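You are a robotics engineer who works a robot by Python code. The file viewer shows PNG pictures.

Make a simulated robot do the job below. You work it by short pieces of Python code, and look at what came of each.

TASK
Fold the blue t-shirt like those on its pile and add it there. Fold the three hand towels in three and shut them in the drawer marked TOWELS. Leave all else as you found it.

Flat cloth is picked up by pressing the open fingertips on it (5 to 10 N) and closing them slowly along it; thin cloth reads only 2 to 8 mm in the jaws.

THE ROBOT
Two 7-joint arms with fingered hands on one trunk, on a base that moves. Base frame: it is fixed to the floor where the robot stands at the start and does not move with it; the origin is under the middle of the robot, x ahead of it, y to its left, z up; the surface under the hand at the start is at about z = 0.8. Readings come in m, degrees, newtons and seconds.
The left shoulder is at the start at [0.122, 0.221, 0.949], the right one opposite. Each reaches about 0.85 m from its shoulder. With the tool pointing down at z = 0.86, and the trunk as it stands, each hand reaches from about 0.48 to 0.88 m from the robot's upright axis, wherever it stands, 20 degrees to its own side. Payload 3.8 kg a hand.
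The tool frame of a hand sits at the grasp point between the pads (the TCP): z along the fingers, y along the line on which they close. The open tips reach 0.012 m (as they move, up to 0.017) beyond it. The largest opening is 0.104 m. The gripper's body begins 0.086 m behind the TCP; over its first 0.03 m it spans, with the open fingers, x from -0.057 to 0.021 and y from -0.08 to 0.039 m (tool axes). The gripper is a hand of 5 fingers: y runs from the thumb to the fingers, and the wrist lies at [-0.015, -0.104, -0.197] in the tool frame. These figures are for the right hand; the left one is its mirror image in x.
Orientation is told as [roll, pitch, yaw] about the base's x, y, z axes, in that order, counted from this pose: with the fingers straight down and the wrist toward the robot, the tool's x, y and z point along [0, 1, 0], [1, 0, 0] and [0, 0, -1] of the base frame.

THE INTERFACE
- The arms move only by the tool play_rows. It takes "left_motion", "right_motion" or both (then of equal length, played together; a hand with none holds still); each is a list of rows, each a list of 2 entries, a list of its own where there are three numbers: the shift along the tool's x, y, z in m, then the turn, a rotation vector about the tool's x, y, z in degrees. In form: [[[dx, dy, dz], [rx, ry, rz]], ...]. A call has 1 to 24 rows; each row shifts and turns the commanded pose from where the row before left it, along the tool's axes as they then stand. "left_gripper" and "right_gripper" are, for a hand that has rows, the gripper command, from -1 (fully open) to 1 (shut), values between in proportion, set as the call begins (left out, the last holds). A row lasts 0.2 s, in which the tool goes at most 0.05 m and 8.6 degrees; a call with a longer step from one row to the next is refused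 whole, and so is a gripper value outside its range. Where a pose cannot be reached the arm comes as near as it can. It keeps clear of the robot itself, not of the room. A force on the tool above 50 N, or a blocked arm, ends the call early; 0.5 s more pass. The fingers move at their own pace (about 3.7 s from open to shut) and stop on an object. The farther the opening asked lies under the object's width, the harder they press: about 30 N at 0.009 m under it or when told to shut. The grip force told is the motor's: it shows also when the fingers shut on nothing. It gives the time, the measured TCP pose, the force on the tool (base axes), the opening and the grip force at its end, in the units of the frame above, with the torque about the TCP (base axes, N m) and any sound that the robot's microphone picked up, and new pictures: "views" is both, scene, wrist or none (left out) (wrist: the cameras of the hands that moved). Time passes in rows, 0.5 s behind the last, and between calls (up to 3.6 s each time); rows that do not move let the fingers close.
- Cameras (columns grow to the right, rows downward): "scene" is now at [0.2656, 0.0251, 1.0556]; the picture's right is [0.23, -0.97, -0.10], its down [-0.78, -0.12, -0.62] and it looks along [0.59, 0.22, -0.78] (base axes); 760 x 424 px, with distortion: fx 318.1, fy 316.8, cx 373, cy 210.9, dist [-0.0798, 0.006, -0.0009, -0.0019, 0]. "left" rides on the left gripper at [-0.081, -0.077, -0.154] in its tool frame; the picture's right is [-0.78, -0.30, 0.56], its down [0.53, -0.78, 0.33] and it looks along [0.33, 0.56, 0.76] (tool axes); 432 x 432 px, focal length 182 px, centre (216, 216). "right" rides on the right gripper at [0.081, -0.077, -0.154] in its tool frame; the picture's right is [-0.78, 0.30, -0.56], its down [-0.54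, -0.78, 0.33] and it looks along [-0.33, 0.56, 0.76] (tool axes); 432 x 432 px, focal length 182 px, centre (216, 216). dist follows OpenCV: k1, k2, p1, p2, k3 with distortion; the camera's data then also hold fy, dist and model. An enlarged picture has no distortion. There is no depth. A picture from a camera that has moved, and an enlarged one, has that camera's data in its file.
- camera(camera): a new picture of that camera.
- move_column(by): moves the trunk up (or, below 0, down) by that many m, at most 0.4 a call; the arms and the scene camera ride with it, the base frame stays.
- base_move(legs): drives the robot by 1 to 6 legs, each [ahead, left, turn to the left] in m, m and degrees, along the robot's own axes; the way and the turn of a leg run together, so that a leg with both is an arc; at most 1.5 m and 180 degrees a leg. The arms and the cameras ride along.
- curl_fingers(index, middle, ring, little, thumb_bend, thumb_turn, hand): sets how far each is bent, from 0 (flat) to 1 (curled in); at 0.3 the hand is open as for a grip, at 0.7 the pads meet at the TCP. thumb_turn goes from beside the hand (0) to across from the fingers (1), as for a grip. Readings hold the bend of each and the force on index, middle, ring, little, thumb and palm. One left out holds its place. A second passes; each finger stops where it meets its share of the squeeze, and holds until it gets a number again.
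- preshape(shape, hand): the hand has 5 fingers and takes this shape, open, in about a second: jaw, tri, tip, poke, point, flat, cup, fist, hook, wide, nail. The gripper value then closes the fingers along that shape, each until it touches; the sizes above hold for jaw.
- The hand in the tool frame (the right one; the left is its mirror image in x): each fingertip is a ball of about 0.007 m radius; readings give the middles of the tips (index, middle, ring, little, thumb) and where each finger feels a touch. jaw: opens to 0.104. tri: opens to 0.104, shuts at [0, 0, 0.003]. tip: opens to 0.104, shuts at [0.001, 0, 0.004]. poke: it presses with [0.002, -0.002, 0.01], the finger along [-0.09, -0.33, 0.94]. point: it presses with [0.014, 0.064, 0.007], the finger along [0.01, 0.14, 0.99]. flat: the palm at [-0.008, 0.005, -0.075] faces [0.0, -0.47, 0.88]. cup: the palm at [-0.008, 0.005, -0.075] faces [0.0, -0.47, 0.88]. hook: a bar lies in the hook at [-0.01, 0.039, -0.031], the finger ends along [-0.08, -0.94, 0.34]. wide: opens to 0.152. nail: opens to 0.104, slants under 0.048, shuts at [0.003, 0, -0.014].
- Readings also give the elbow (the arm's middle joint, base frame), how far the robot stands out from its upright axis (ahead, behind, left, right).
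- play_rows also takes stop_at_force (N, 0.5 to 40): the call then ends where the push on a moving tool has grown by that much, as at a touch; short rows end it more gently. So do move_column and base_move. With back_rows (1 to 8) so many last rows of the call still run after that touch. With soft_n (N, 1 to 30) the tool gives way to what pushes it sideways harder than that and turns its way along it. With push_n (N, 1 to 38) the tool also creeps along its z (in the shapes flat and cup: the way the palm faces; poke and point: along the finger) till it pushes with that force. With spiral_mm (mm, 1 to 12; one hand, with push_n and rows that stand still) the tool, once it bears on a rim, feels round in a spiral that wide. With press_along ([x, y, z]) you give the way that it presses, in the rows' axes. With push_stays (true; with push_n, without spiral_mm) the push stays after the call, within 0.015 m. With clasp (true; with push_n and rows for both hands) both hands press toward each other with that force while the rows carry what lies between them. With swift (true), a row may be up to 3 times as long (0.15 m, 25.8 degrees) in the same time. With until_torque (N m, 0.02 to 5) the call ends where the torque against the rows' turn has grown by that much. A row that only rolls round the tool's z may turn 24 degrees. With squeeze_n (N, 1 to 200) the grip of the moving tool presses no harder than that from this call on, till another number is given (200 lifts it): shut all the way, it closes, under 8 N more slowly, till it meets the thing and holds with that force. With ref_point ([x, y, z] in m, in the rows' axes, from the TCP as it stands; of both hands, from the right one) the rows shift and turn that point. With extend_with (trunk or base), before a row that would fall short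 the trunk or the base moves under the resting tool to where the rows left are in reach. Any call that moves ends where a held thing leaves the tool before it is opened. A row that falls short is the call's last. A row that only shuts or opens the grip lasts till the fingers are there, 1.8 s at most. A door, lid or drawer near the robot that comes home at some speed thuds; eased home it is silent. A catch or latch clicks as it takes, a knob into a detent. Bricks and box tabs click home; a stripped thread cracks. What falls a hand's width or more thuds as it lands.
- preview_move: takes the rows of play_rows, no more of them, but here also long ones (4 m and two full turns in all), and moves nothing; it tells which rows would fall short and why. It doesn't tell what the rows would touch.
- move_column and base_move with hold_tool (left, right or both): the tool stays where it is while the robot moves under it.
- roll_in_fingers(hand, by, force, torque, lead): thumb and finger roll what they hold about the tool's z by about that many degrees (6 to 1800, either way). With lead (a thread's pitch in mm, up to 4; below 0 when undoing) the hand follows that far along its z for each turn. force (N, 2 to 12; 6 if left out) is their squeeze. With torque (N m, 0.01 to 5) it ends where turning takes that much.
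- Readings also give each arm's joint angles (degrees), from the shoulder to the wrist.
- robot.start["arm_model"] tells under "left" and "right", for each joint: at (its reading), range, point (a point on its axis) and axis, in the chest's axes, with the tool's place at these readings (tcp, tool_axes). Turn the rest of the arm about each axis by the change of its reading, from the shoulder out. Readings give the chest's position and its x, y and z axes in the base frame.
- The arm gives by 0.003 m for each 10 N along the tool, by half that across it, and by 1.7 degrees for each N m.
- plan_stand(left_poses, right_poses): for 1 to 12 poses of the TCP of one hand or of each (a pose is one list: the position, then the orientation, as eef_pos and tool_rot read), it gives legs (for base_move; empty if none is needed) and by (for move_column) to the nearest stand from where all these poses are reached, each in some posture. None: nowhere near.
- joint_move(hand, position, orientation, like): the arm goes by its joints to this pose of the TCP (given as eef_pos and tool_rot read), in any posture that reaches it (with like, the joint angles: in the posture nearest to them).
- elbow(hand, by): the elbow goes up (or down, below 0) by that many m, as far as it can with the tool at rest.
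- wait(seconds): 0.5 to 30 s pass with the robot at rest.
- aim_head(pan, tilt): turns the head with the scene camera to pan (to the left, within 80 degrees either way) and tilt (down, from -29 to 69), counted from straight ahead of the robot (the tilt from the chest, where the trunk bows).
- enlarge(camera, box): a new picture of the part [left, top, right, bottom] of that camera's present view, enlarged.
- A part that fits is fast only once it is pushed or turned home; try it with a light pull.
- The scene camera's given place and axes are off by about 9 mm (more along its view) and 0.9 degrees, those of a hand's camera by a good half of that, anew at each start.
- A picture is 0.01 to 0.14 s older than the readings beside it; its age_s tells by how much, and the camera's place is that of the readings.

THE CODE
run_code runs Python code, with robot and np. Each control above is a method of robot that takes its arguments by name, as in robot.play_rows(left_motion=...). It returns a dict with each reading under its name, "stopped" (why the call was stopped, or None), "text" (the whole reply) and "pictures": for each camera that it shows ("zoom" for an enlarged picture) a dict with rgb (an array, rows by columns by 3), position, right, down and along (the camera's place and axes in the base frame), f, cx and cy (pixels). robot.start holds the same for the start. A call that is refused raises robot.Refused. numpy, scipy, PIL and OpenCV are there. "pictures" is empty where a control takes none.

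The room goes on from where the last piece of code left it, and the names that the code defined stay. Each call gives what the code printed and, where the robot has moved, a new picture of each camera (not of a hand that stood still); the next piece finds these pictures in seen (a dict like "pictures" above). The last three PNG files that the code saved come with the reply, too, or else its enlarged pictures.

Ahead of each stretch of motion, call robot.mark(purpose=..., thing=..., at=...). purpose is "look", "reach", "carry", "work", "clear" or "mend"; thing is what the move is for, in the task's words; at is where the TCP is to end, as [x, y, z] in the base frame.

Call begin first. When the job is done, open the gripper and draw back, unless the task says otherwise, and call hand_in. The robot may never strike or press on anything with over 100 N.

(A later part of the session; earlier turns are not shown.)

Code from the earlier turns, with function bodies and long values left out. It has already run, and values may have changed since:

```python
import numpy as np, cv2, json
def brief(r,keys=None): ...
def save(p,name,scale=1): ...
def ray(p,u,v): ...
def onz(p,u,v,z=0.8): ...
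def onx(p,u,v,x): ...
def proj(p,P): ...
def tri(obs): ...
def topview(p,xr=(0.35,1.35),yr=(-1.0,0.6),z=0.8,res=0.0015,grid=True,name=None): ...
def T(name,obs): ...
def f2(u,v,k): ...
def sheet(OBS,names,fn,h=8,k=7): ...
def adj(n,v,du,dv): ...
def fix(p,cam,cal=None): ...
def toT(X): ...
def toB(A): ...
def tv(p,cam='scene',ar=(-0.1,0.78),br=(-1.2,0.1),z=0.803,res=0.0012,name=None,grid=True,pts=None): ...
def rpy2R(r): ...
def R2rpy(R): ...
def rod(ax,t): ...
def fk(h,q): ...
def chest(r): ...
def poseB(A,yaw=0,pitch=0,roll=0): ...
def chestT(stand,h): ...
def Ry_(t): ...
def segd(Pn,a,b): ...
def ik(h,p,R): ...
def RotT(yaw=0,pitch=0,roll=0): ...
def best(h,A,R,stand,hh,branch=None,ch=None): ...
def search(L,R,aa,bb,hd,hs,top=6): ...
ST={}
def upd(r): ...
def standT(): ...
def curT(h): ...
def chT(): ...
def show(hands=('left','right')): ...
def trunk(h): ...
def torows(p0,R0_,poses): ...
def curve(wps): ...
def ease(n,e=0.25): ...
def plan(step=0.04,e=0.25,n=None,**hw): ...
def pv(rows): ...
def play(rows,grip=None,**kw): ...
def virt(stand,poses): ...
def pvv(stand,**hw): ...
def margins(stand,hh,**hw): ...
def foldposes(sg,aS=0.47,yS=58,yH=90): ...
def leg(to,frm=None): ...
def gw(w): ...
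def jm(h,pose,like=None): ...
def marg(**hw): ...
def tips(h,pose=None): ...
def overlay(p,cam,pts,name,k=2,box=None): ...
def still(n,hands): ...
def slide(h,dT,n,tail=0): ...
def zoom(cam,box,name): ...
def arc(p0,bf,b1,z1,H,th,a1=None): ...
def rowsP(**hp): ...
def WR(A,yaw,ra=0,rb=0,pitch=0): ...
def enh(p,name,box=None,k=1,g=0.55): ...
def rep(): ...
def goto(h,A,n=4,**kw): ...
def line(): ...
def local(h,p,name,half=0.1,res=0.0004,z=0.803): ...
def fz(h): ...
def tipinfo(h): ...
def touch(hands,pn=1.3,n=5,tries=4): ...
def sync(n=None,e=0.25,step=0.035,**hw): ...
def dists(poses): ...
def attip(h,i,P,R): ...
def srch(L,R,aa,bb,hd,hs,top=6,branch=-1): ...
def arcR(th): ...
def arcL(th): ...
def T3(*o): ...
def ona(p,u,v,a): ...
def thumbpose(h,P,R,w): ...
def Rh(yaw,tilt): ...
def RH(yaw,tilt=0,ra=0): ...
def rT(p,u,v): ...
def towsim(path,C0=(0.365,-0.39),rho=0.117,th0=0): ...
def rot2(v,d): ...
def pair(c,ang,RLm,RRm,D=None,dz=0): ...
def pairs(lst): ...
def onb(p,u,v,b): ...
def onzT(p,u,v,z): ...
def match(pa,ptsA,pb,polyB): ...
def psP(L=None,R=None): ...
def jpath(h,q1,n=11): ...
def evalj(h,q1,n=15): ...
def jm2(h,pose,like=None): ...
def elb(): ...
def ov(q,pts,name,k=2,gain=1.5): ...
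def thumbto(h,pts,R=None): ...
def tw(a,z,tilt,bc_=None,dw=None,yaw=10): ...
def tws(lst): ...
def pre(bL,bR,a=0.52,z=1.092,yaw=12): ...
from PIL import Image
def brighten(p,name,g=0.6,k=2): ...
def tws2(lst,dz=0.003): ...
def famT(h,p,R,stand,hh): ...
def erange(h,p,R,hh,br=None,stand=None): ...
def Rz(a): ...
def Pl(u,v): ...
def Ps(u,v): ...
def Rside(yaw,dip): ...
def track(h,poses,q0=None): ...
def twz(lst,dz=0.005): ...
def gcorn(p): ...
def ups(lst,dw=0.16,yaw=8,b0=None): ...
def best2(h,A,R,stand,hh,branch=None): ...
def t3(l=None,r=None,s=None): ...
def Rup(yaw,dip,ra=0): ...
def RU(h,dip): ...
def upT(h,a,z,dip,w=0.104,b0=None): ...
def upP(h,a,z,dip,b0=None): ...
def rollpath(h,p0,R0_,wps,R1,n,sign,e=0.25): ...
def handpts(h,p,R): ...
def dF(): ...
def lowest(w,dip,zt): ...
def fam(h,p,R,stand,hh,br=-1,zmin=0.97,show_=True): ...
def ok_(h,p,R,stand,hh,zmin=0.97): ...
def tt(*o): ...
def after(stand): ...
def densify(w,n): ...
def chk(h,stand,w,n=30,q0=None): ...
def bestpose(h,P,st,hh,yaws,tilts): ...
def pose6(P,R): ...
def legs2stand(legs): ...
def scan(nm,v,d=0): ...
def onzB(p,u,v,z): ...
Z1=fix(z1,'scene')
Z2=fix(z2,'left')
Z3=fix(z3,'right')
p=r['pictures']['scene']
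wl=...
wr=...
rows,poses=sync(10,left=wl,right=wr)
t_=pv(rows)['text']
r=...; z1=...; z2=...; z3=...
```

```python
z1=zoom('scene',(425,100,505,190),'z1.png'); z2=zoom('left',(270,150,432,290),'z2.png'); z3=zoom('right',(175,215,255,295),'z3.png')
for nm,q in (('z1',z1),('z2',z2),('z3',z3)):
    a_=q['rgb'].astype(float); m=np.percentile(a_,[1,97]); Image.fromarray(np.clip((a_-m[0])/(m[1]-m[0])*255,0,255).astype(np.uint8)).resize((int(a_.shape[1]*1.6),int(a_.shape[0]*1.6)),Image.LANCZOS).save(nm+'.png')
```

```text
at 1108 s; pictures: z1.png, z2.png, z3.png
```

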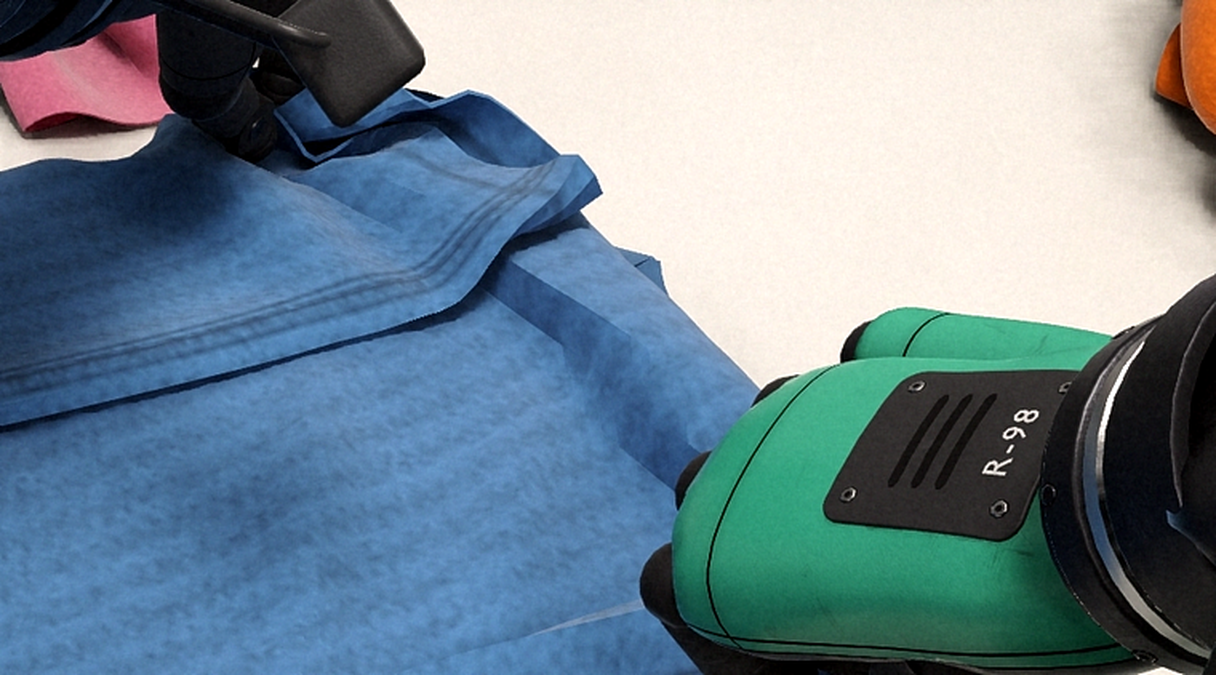

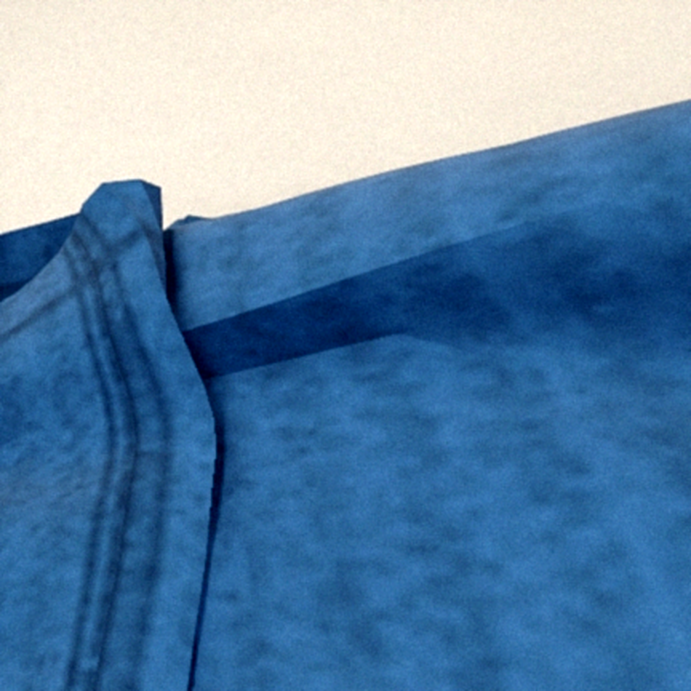

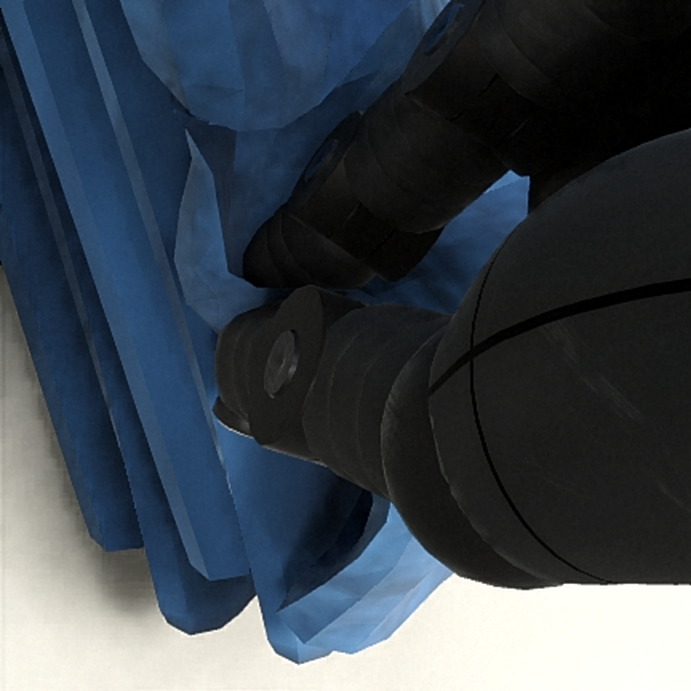

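```python
wl=[(np.array([0.351,-1.025,0.880]),RH(-60,28)),(np.array([0.350,-1.064,0.878]),RH(-62,35))]
wr=[(np.array([0.078,-1.008,0.878]),RH(24,4.5,-22)),(np.array([0.077,-1.055,0.878]),RH(22,4.5,-15))]
rows,poses=sync(8,left=wl,right=wr)
for h in poses: print(h,track(h,poses[h]))
print(np.round(handpts('left',*wl[-1]),3))
t_=pv(rows)['text']; print(t_[:100])
if t_.startswith('every row'):
    r=play(rows,views='both'); show()
    z1=zoom('scene',(400,80,560,230),'z1.png'); z3=zoom('right',(130,160,290,320),'z3.png')
    p=r['pictures']['scene']; tv(p,name='tv.png',br=(-1.15,-0.25),ar=(0.0,0.45),res=0.0008,z=0.81)
```

```text
left {'margin': 15, 'q': [96, -8, -127, 26, 69, 2, 52], 'elbow_low': 1.072, 'dmax': 0.617}
right {'margin': 23, 'q': [102, 60, -102, 121, 55, -54, 10], 'elbow_low': 1.112, 'dmax': 0.409}
[[ 0.207 -0.968  0.96 ]
 [ 0.327 -1.021  0.844]
 [ 0.37  -1.115  0.916]
 [ 0.412 -1.074  0.929]
 [ 0.373 -0.987  0.96 ]
 [ 0.317 -1.044  0.977]
 [ 0.294 -0.959  0.917]
 [ 0.27  -0.882  0.98 ]]
every row is in reach
left fingertips at the last pose, as now bent (base frame): [[0.926, -0.788, 0
stopped: None | t 1110.9 | stand [ -0.284  -0.581 -30.3  ] trunk [-0.193, 0.263]
left: p [ 0.3507 -1.0628  0.8752] rpy [  0.1 -34.7 -62. ] F [ 1.5 -0.2  0. ] w 0.0 grip 25.0 ff [0.0, 0.0, 0.0, 0.0, 0.1, 0.0] elbow [ 0.1  -0.61  1.07] q [94, -5, -116, 29, 76, -1, 34]
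right: p [ 0.0772 -1.0545  0.8779] rpy [-14.2   1.2  22.6] F [ 0.7  1.7 -0.3] w 0.0 grip 25.4 ff [0.1, 0.0, 0.1, 0.0, 0.0, 0.0] elbow [-0.35 -1.1   1.12] q [105, 67, -101, 110, 82, -45, -12]
at 1111 s; pictures: scene, right, left, z1.png, z3.png, tv.png
```

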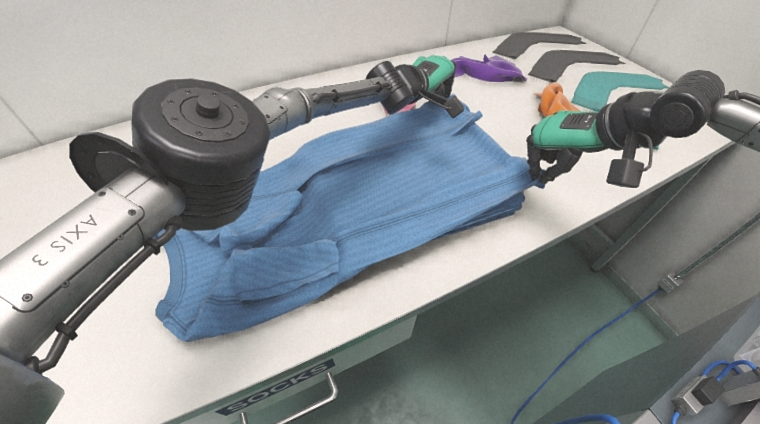

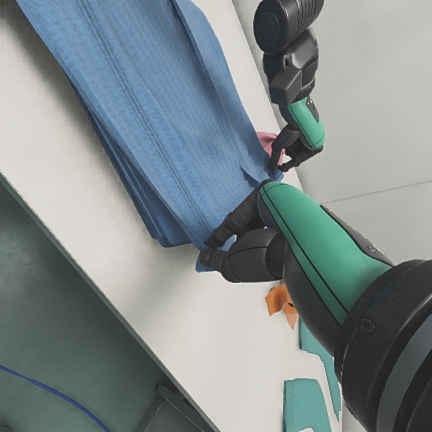

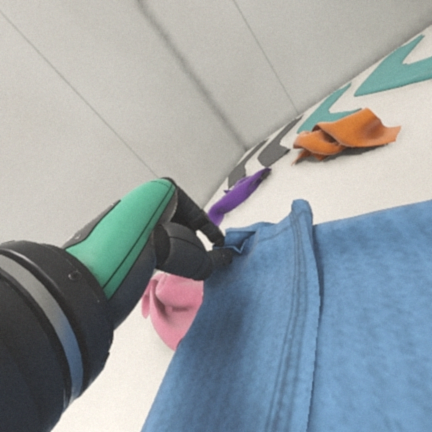

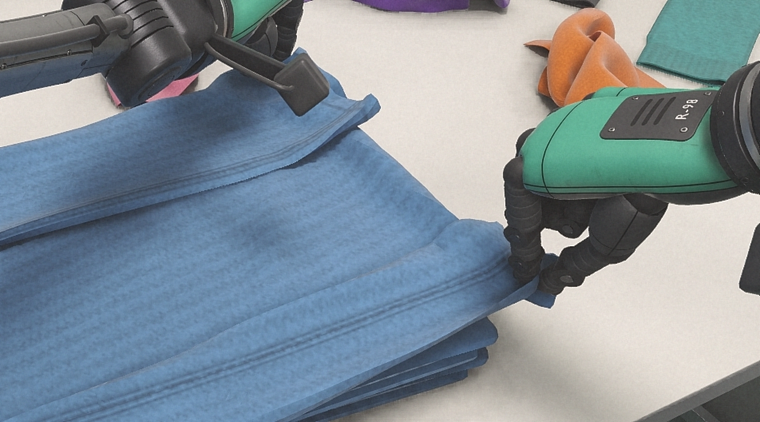

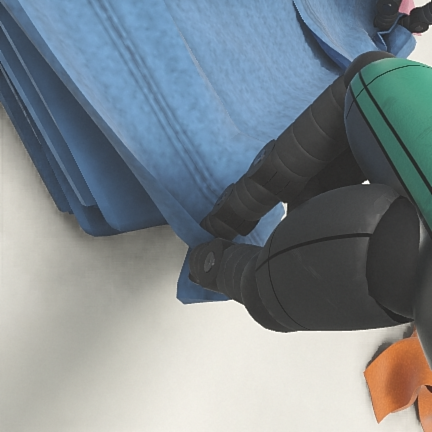

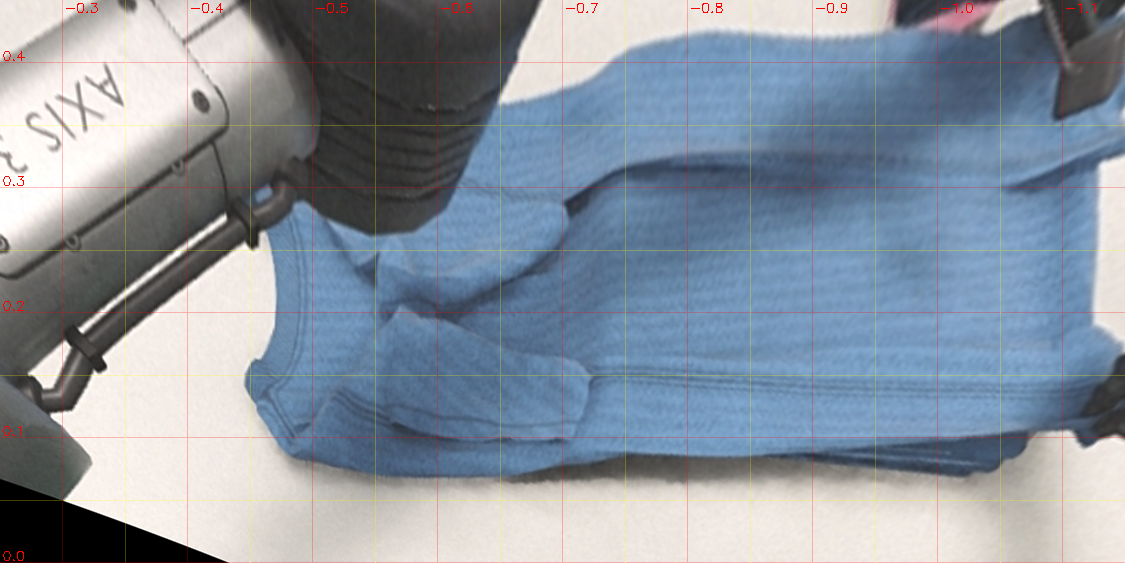

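```python
robot.mark(purpose='clear',thing='blue t-shirt',at=[float(v) for v in toB([0.35,-1.06,0.89])])
rows={h:slide(h,[0,0,-0.004],2)+slide(h,[0,0,0.010],6) for h in('left','right')}
r=play(rows,grip={'left':gw(0.04),'right':gw(0.04)},views='both'); show()
z1=zoom('scene',(400,80,560,230),'z1.png'); z2=zoom('left',(160,170,360,370),'z2.png'); z3=zoom('right',(130,160,290,320),'z3.png')
```

```text
stopped: None | t 1113.1 | stand [ -0.284  -0.581 -30.3  ] trunk [-0.193, 0.263]
left: p [ 0.3501 -1.0631  0.8817] rpy [  0.1 -34.6 -61.9] F [ 1.5 -0.4  0.1] w 0.0393 grip 0.0 ff [0.1, 0.0, 0.1, 0.1, 0.0, 0.0] elbow [ 0.1  -0.61  1.06] q [92, -4, -106, 30, 75, -4, 25]
right: p [ 0.0776 -1.0552  0.8832] rpy [-14.2   1.2  22.6] F [ 0.5  0.8 -0.2] w 0.042 grip 0.1 ff [0.1, 0.0, 0.1, 0.0, 0.0, 0.1] elbow [-0.35 -1.1   1.12] q [105, 67, -101, 110, 83, -46, -13]
at 1113 s; pictures: scene, right, left, z1.png, z2.png, z3.png
```

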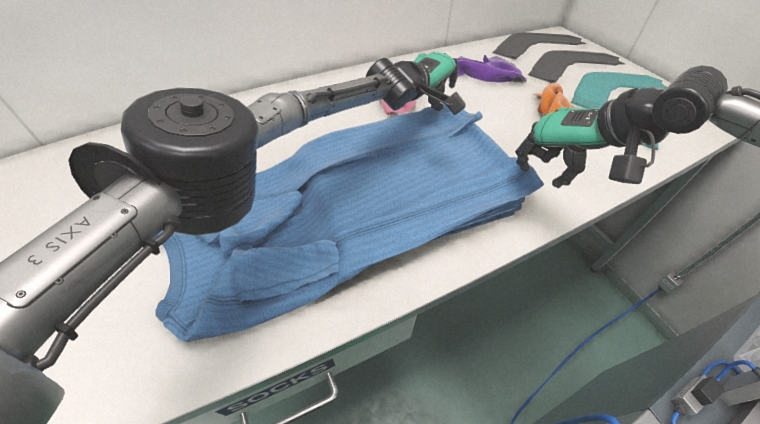

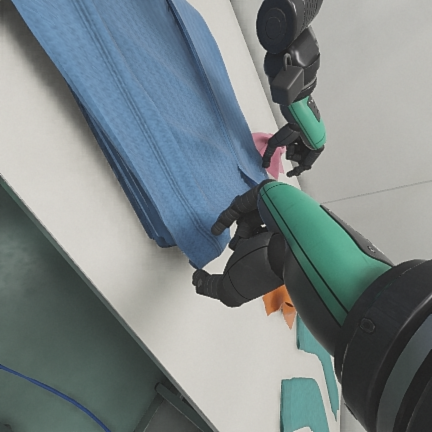

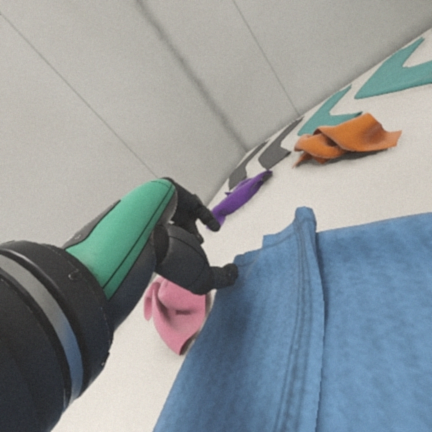

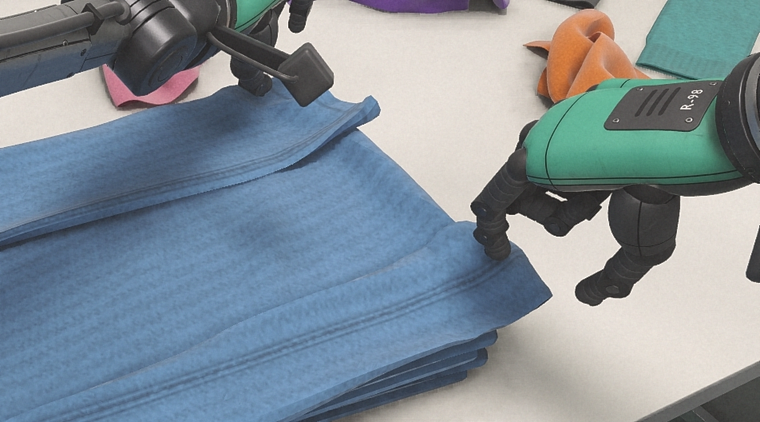

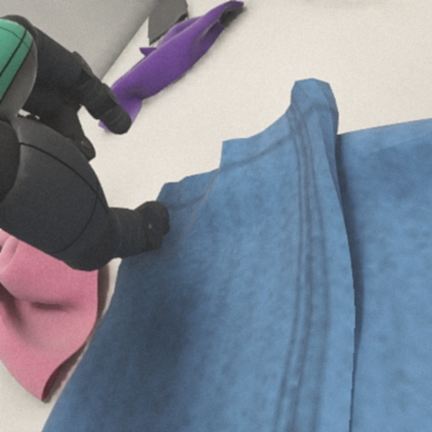

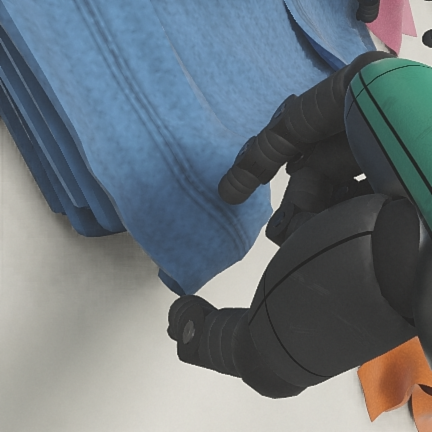

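```python
wl=[(np.array([0.35,-1.045,0.92]),RH(-62,32)),(np.array([0.352,-0.90,0.945]),RH(-65,20))]
wr=[(np.array([0.078,-1.056,0.905]),RH(32,4,-10)),(np.array([0.085,-1.05,0.925]),RH(66,10))]
rows,poses=sync(left=wl,right=wr)
for h in poses: print(h,track(h,poses[h]))
t_=pv(rows)['text']; print(t_[:100])
if t_.startswith('every row'):
    robot.mark(purpose='reach',thing='blue t-shirt',at=[float(v) for v in toB([0.35,-0.47,0.813])])
    r=play(rows,views='both'); show()
    z3=zoom('right',(130,130,330,330),'z3.png'); z1=zoom('scene',(400,80,560,230),'z1.png')
St=tuple(standT())
for y in (30,50,70,90): print(y,[ok_('right',[0.10,b,0.82],RH(y,0),St,0.13)[:2] for b in(-0.48,-0.44,-0.41)])
```

```text
left {'margin': 23, 'q': [94, 0, -103, 35, 68, -8, 31], 'elbow_low': 1.073, 'dmax': 0.609}
right {'margin': 24, 'q': [104, 52, -97, 71, 140, -78, -83], 'elbow_low': 1.118, 'dmax': 0.539}
every row is in reach
left fingertips at the last pose, as now bent (base frame): [[0.913, -0.644, 0
stopped: None | t 1115.1 | stand [ -0.284  -0.581 -30.3  ] trunk [-0.193, 0.263]
left: p [ 0.3521 -0.8994  0.9448] rpy [ -0.1 -20.3 -65.2] F [ 0.8 -0.5  0.3] w 0.0393 grip 0.1 ff [0.0, 0.0, 0.0, 0.0, 0.0, 0.1] elbow [ 0.17 -0.44  1.13] q [105, 33, -100, 76, 81, -27, 17]
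right: p [ 0.0848 -1.0495  0.9261] rpy [ -0.2 -10.4  65.9] F [-0.   1.  -0.4] w 0.042 grip 0.2 ff [0.0, 0.0, 0.0, 0.1, 0.1, 0.1] elbow [-0.28 -1.09  1.1 ] q [98, 52, -88, 72, 135, -80, -81]
30 [(12, 0.45), (5, 0.48), (-1, 0.5)]
50 [(15, 0.46), (8, 0.48), (2, 0.5)]
70 [(14, 0.49), (7, 0.5), (2, 0.52)]
90 [(11, 0.52), (4, 0.54), (-2, 0.55)]
at 1115 s; pictures: scene, right, left, z3.png, z1.png
```

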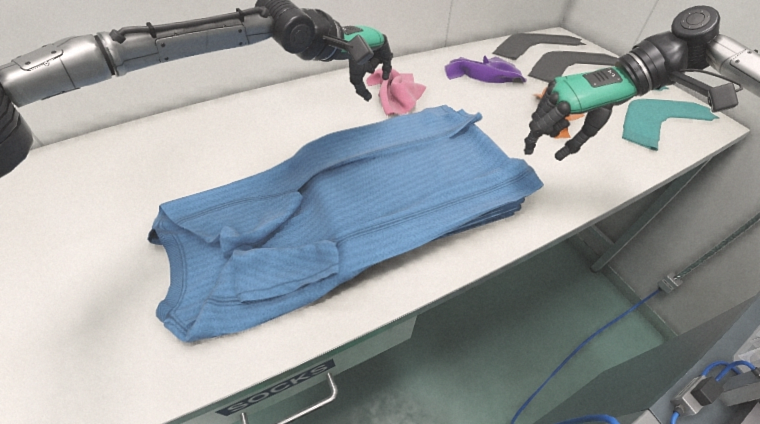

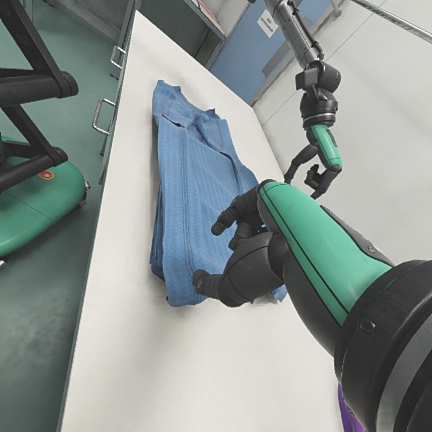

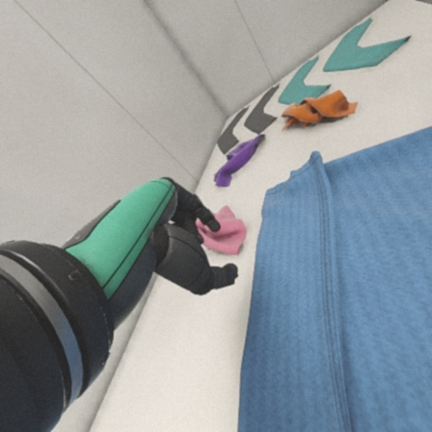

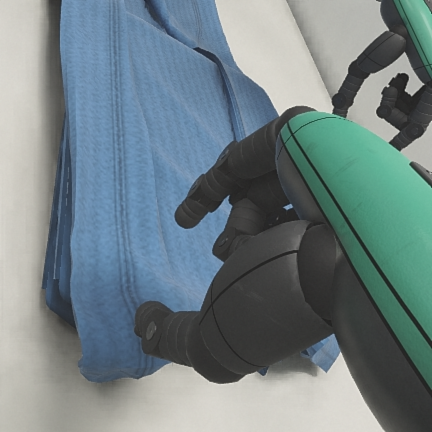

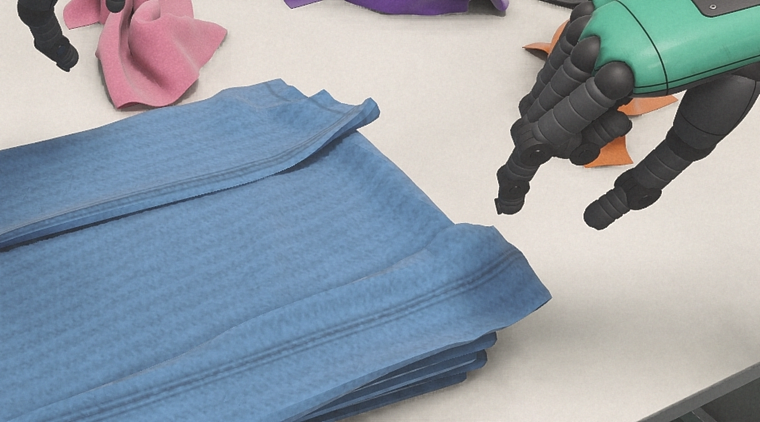

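```python
p=r['pictures']['scene']
z1=zoom('scene',(130,180,330,360),'z1.png')
tv(p,name='tv.png',br=(-0.8,-0.35),ar=(0.03,0.43),res=0.0005,z=0.812)
for y,t in ((70,0),(70,25),(60,30),(50,35),(80,35)):
    print(y,t,[ok_('right',[0.10,b,z],RH(y,t),St,0.13)[:2] for b,z in((-0.48,0.82),(-0.42,0.86),(-0.42,0.90),(-0.44,0.95),(-0.72,1.0),(-1.04,0.88))])
for y,t in ((-70,0),(-85,0),(-65,15),(-65,30),(-75,35)):
    print(y,t,[ok_('left',[0.35,b,z],RH(y,t),St,0.13)[:2] for b,z in((-0.47,0.82),(-0.41,0.86),(-0.44,0.95),(-0.72,1.0),(-1.05,0.88))])
```

```text
70 0 [(14, 0.49), (3, 0.51), (3, 0.51), (7, 0.5), (41, 0.43), (36, 0.55)]
70 25 [(29, 0.45), (18, 0.46), (18, 0.46), (21, 0.44), (35, 0.41), (26, 0.58)]
60 30 [(31, 0.43), (21, 0.44), (21, 0.43), (24, 0.41), (27, 0.38), (33, 0.56)]
50 35 [(26, 0.41), (22, 0.42), (21, 0.41), (21, 0.39), (19, 0.34), (39, 0.53)]
80 35 [(29, 0.48), (20, 0.49), (20, 0.48), (24, 0.46), (43, 0.44), (-99, 0.62)]
-70 0 [(49, 0.46), (49, 0.47), (48, 0.46), (53, 0.5), (-99, 0.69)]
-85 0 [(52, 0.49), (46, 0.49), (41, 0.49), (50, 0.52), (-99, 0.71)]
-65 15 [(45, 0.45), (47, 0.46), (43, 0.44), (46, 0.45), (-99, 0.65)]
-65 30 [(42, 0.46), (41, 0.47), (42, 0.44), (39, 0.42), (7, 0.62)]
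-75 35 [(30, 0.5), (30, 0.5), (42, 0.47), (45, 0.45), (-99, 0.63)]
at 1115 s; pictures: z1.png, tv.png
```

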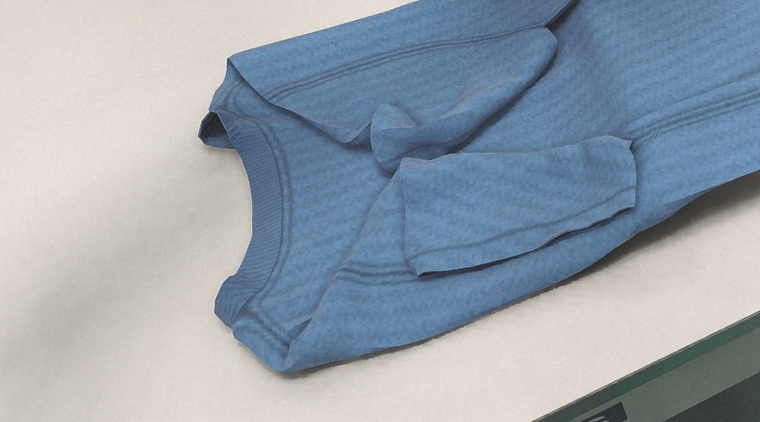

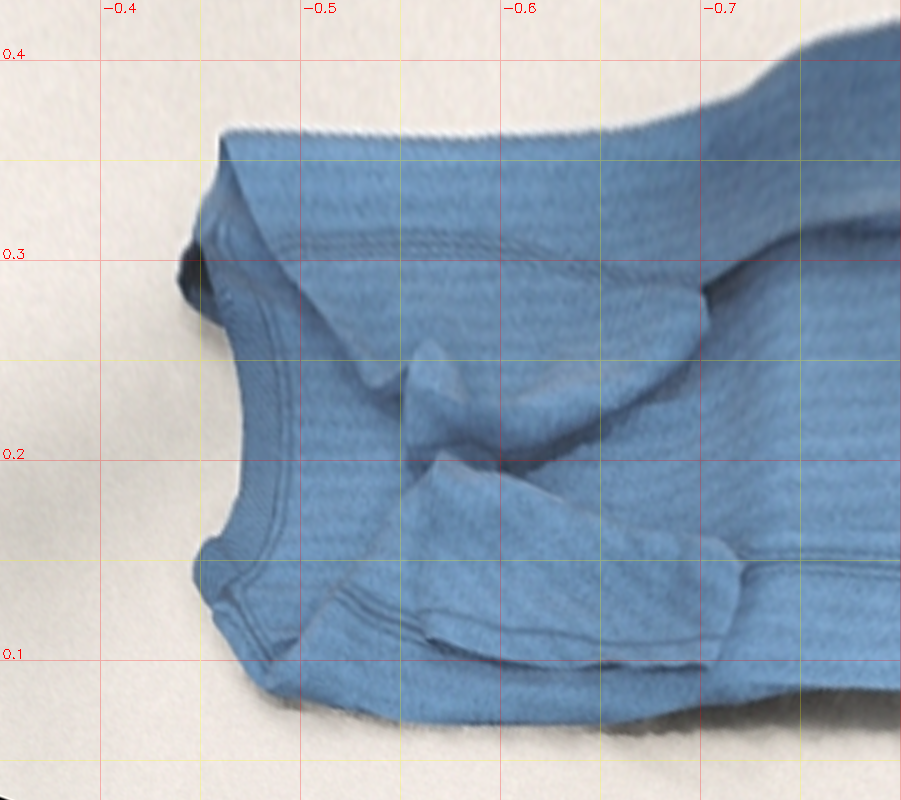

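```python
wl=[(np.array([0.348,-0.62,0.93]),RH(-74,8)),(np.array([0.344,-0.485,0.88]),RH(-79,3)),(np.array([0.343,-0.468,0.84]),RH(-80,3))]
wr=[(np.array([0.092,-0.70,0.925]),RH(76,6)),(np.array([0.097,-0.51,0.88]),RH(84,0)),(np.array([0.098,-0.490,0.84]),RH(85,-2))]
rows,poses=sync(left=wl,right=wr,step=0.04)
for h in poses: print(h,track(h,poses[h]))
t_=pv(rows)['text']; print(len(rows['left']),t_[:300])
```

```text
left {'margin': -18, 'q': [157, 83, -165, 93, 133, -48, -65], 'elbow_low': 1.122, 'dmax': 0.519}
right {'margin': 12, 'q': [93, -11, -95, 83, 97, -53, -25], 'elbow_low': 1.072, 'dmax': 0.529}
17 every row is in reach
left fingertips at the last pose, as now bent (base frame): [[0.821, -0.225, 0.839], [0.817, -0.19, 0.888], [0.831, -0.181, 0.897], [0.841, -0.175, 0.903], [0.802, -0.173, 0.837]]
right fingertips at the last pose, as now bent (base frame): [[0.572, -0.238, 0.833], [0.583, -0.2
at 1115 s; pictures: scene
```

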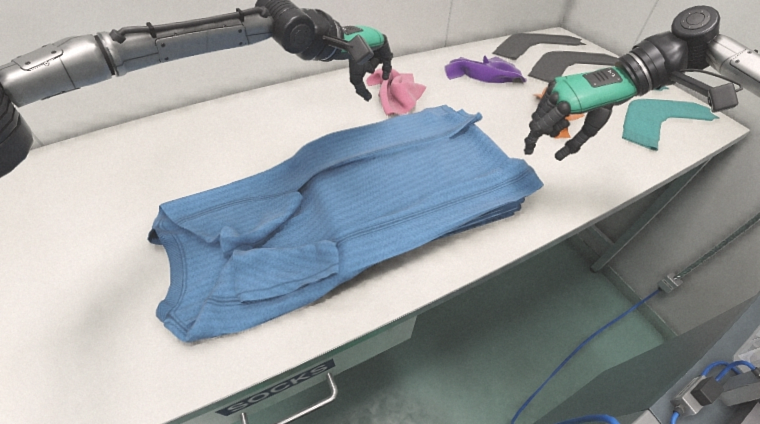

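```python
rows,poses=sync(left=wl[:2],right=wr[:2],step=0.04)
r=play(rows,views='both'); show()
pl=r['pictures']['left']; pr=r['pictures']['right']; p=r['pictures']['scene']
tv(pl,cam='left',name='tvl.png',br=(-0.6,-0.38),ar=(0.22,0.42),res=0.0003,z=0.81)
tv(pr,cam='right',name='tvr.png',br=(-0.6,-0.38),ar=(0.02,0.22),res=0.0003,z=0.81)
```

```text
stopped: None | t 1118.5 | stand [ -0.284  -0.581 -30.3  ] trunk [-0.193, 0.263]
left: p [ 0.3429 -0.4855  0.8811] rpy [  0.1  -2.8 -78.7] F [ 0.2 -0.6  0.7] w 0.0393 grip 0.0 ff [0.0, 0.0, 0.0, 0.0, 0.0, 0.0] elbow [ 0.06 -0.19  1.11] q [101, 88, -97, 96, 120, -55, -52]
right: p [ 0.096  -0.5102  0.8785] rpy [ 0.5  0.3 84.2] F [ 0.2  1.2 -0.5] w 0.042 grip 0.1 ff [0.1, 0.1, 0.0, 0.0, 0.0, 0.1] elbow [-0.06 -0.9   1.12] q [102, -7, -97, 88, 107, -49, -26]
at 1119 s; pictures: scene, right, left, tvl.png, tvr.png
```

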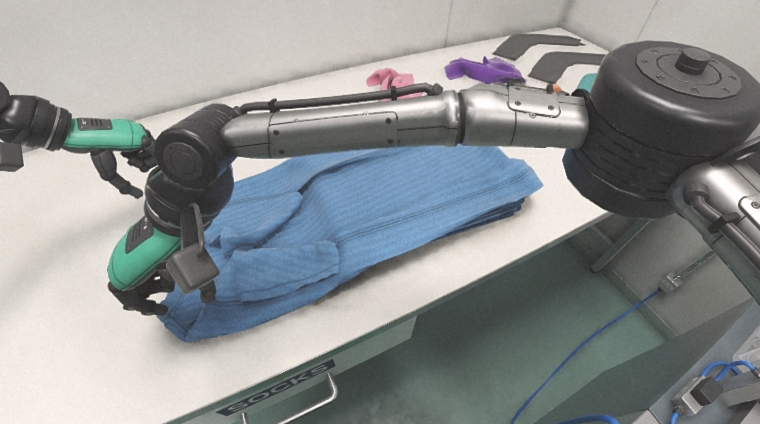

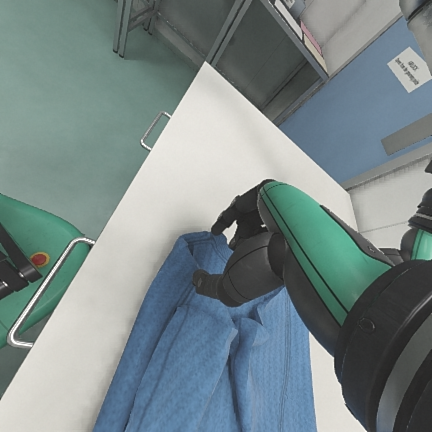

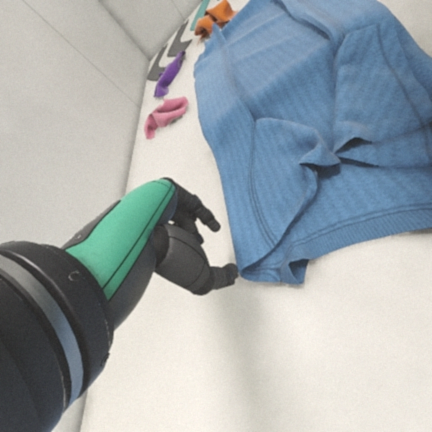

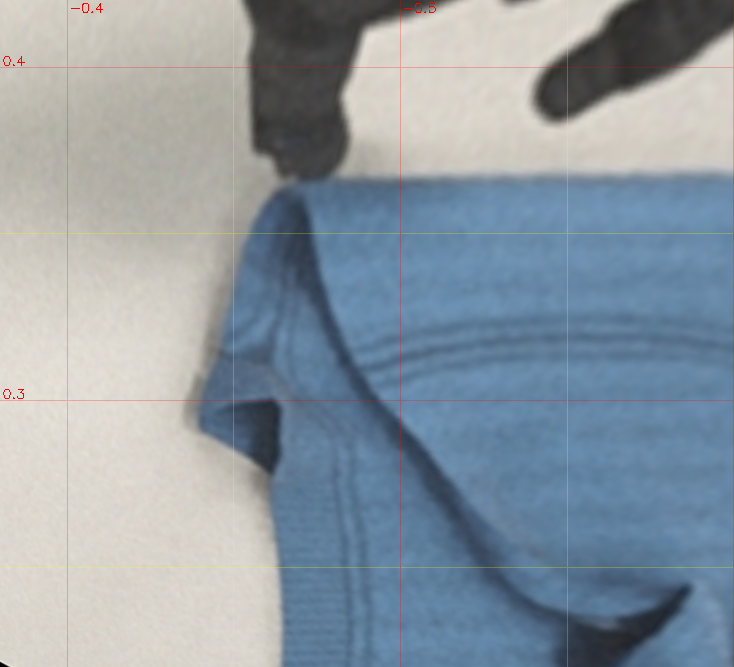

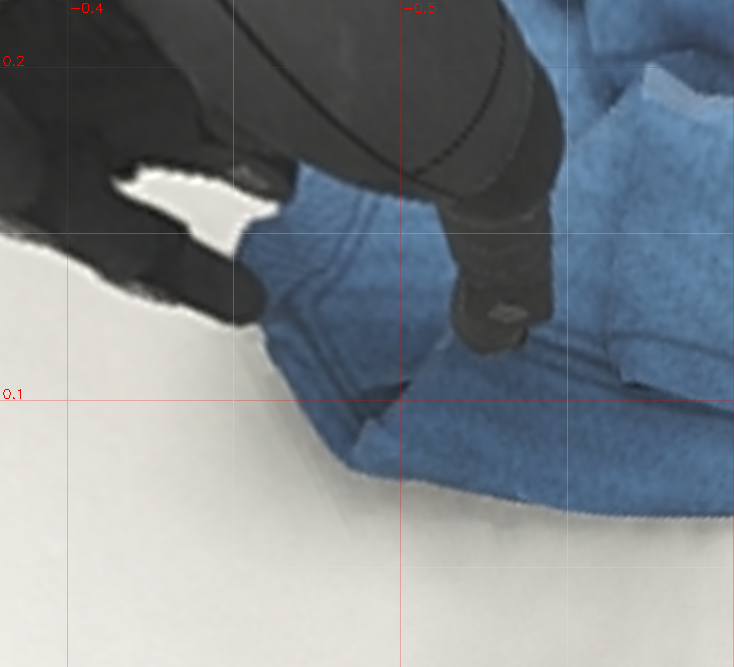

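```python
f0={h:fz(h) for h in('left','right')}
wl=[(np.array([0.344,-0.470,0.845]),RH(-80,4)),(np.array([0.344,-0.467,0.8175]),RH(-80,4))]
wr=[(np.array([0.094,-0.490,0.845]),RH(89,-3)),(np.array([0.094,-0.486,0.8175]),RH(90,-4))]
rows,poses=sync(8,left=wl,right=wr)
for h in poses: print(h,track(h,poses[h]))
for h in rows: rows[h]+=still(2,[h])[h]
t_=pv(rows)['text']; print(t_[:100])
if t_.startswith('every row'):
    r=play(rows,views='both'); show(); print(f0,{h:fz(h) for h in f0})
    z2=zoom('left',(170,190,290,310),'z2.png'); z3=zoom('right',(150,190,270,310),'z3.png'); z1=zoom('scene',(110,270,230,360),'z1.png')
```

```text
left {'margin': 42, 'q': [36, 86, -36, 92, 122, -54, -60], 'elbow_low': 1.081, 'dmax': 0.478}
right {'margin': 8, 'q': [96, -15, -102, 79, 106, -50, -34], 'elbow_low': 1.087, 'dmax': 0.517}
every row is in reach
left fingertips at the last pose, as now bent (base frame): [[0.823, -0.223, 0
stopped: None | t 1121.4 | stand [ -0.284  -0.581 -30.3  ] trunk [-0.193, 0.263]
left: p [ 0.3442 -0.4667  0.8182] rpy [ -0.   -3.8 -80. ] F [ 0.2 -1.   1.2] w 0.0393 grip 0.1 ff [0.0, 0.0, 0.1, 0.0, 0.0, 0.1] elbow [ 0.06 -0.2   1.1 ] q [96, 87, -102, 91, 128, -49, -65]
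right: p [ 0.095  -0.4858  0.8172] rpy [-0.1  4.  89.6] F [ 0.3  1.2 -0.3] w 0.042 grip 0.0 ff [0.0, 0.0, 0.0, 0.1, 0.1, 0.1] elbow [-0.06 -0.86  1.04] q [86, -14, -93, 79, 92, -59, -31]
{'left': 0.7, 'right': -0.5} {'left': 1.2, 'right': -0.3}
at 1121 s; pictures: scene, right, left, z2.png, z3.png, z1.png
```

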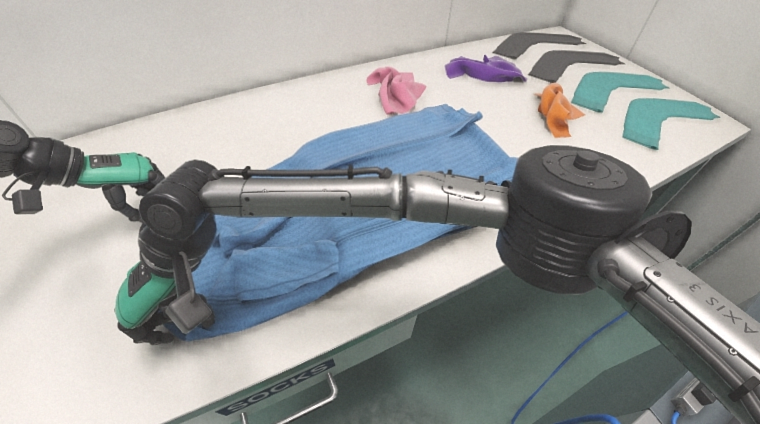

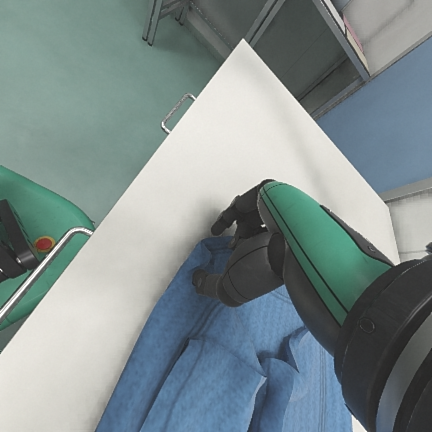

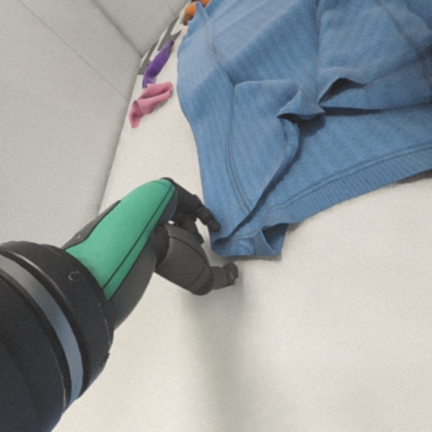

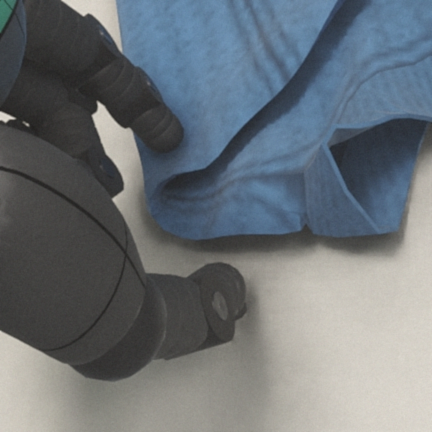

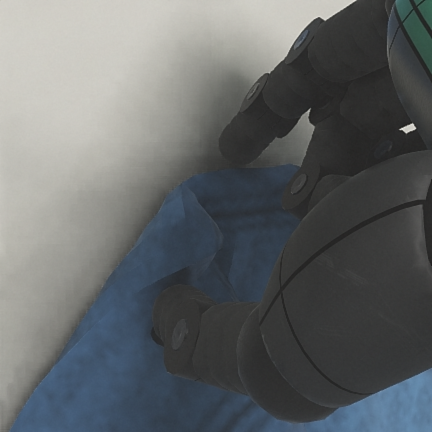

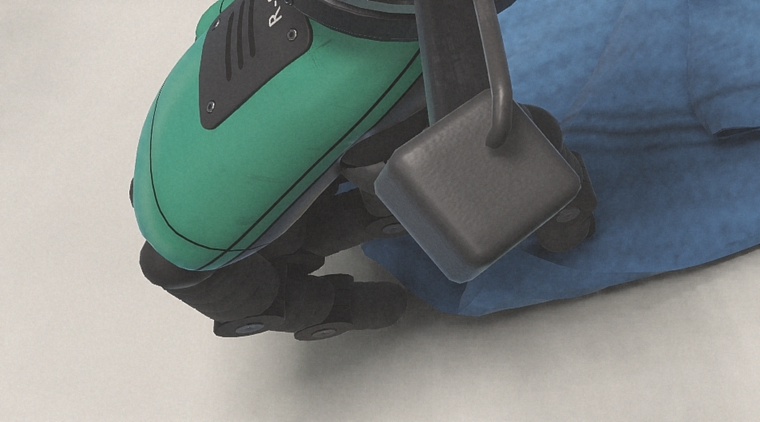

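```python
rows={'left':slide('left',[-0.003,-0.003,-0.0022],2,tail=2),'right':slide('right',[0,0,-0.0025],2,tail=2)}
r=play(rows); show(); print({h:round(fz(h)-f0[h],1) for h in f0}); print(np.round(tips('left')[[0,4]],4),np.round(tips('right')[[0,4]],4))
z2=zoom('left',(170,190,290,310),'z2.png'); z3=zoom('right',(150,190,270,310),'z3.png'); z1=zoom('scene',(130,300,210,360),'z1.png')
```

```text
stopped: None | t 1122.5 | stand [ -0.284  -0.581 -30.3  ] trunk [-0.193, 0.263]
left: p [ 0.3417 -0.4692  0.8158] rpy [  0.   -3.8 -79.9] F [ 0.7 -0.8  2. ] w 0.0427 grip 0.0 ff [0.0, 0.1, 0.0, 0.1, 0.5, 0.1] elbow [ 0.06 -0.2   1.1 ] q [95, 87, -102, 92, 127, -48, -64]
right: p [ 0.0949 -0.4861  0.8146] rpy [-0.1  4.  89.6] F [ 0.1  0.8 -0.1] w 0.042 grip 0.0 ff [0.0, 0.1, 0.1, 0.0, 0.1, 0.0] elbow [-0.06 -0.86  1.04] q [85, -14, -93, 79, 92, -59, -31]
{'left': 1.3, 'right': 0.4}
[[ 0.3463 -0.4962  0.8147]
 [ 0.337  -0.4422  0.8114]] [[ 0.0951 -0.4589  0.8096]
 [ 0.0946 -0.514   0.8139]]
at 1123 s; pictures: scene, left, z2.png, z3.png, z1.png
```

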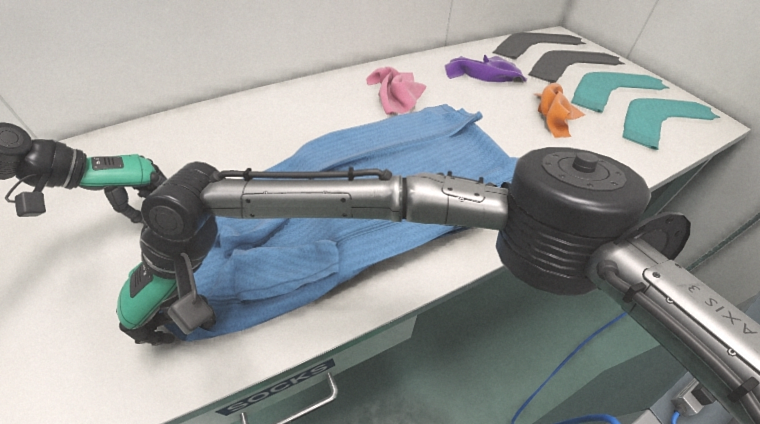

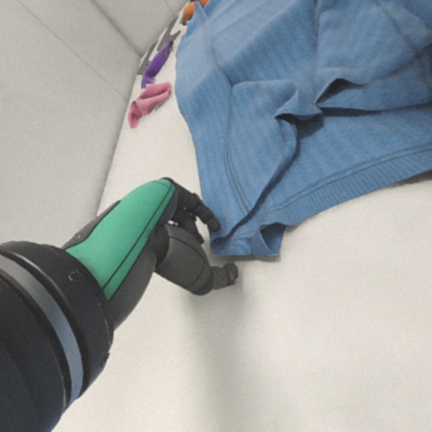

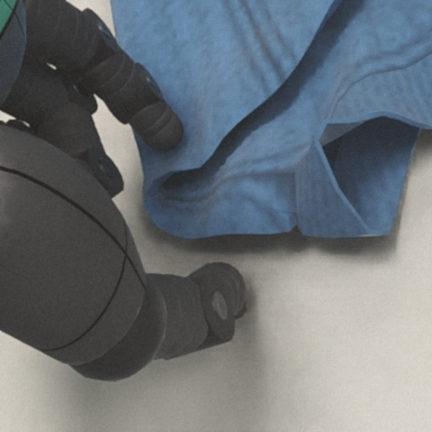

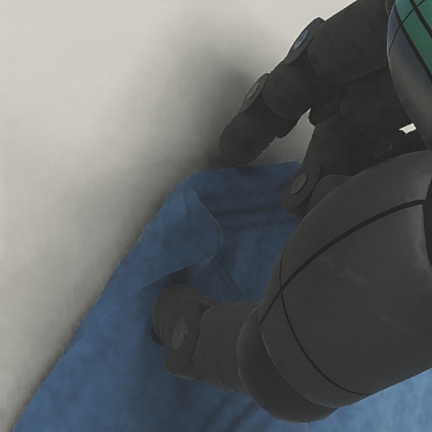

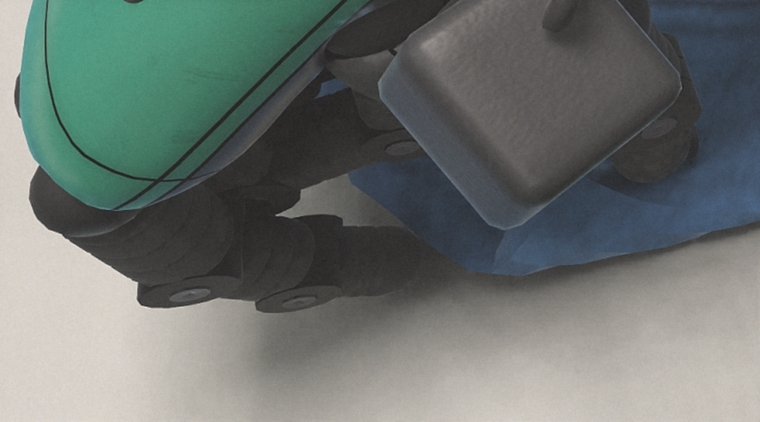

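```python
play(still(4,['right']),push_n=1.2); print(curT('right')[0],fz('right'),ST['right_finger forces'])
r=play(still(13,['left','right']),grip={'left':1,'right':1},squeeze_n=25,views='both'); show()
z2=zoom('left',(170,190,290,310),'z2.png'); z3=zoom('right',(150,190,270,310),'z3.png'); z1=zoom('scene',(130,300,210,360),'z1.png')
```

```text
[ 0.0948 -0.4862  0.813 ] 1.0 [0.0, 0.1, 0.0, 0.0, 0.0, 0.0]
stopped: None | t 1128.8 | stand [ -0.284  -0.581 -30.3  ] trunk [-0.193, 0.263]
left: p [ 0.3414 -0.4695  0.8173] rpy [  0.   -3.9 -79.9] F [ 0.6 -1.1  3.8] w 0.0 grip 25.2 ff [0.0, 0.0, 0.0, 0.1, 0.0, 0.0] elbow [ 0.06 -0.2   1.1 ] q [96, 87, -102, 92, 127, -48, -64]
right: p [ 0.0946 -0.4862  0.8143] rpy [-0.1  4.  89.6] F [0.  0.1 3.3] w 0.0 grip 25.2 ff [0.0, 0.0, 0.0, 0.0, 0.0, 0.0] elbow [-0.06 -0.86  1.04] q [85, -14, -93, 79, 92, -59, -31]
at 1129 s; pictures: scene, right, left, z2.png, z3.png, z1.png
```

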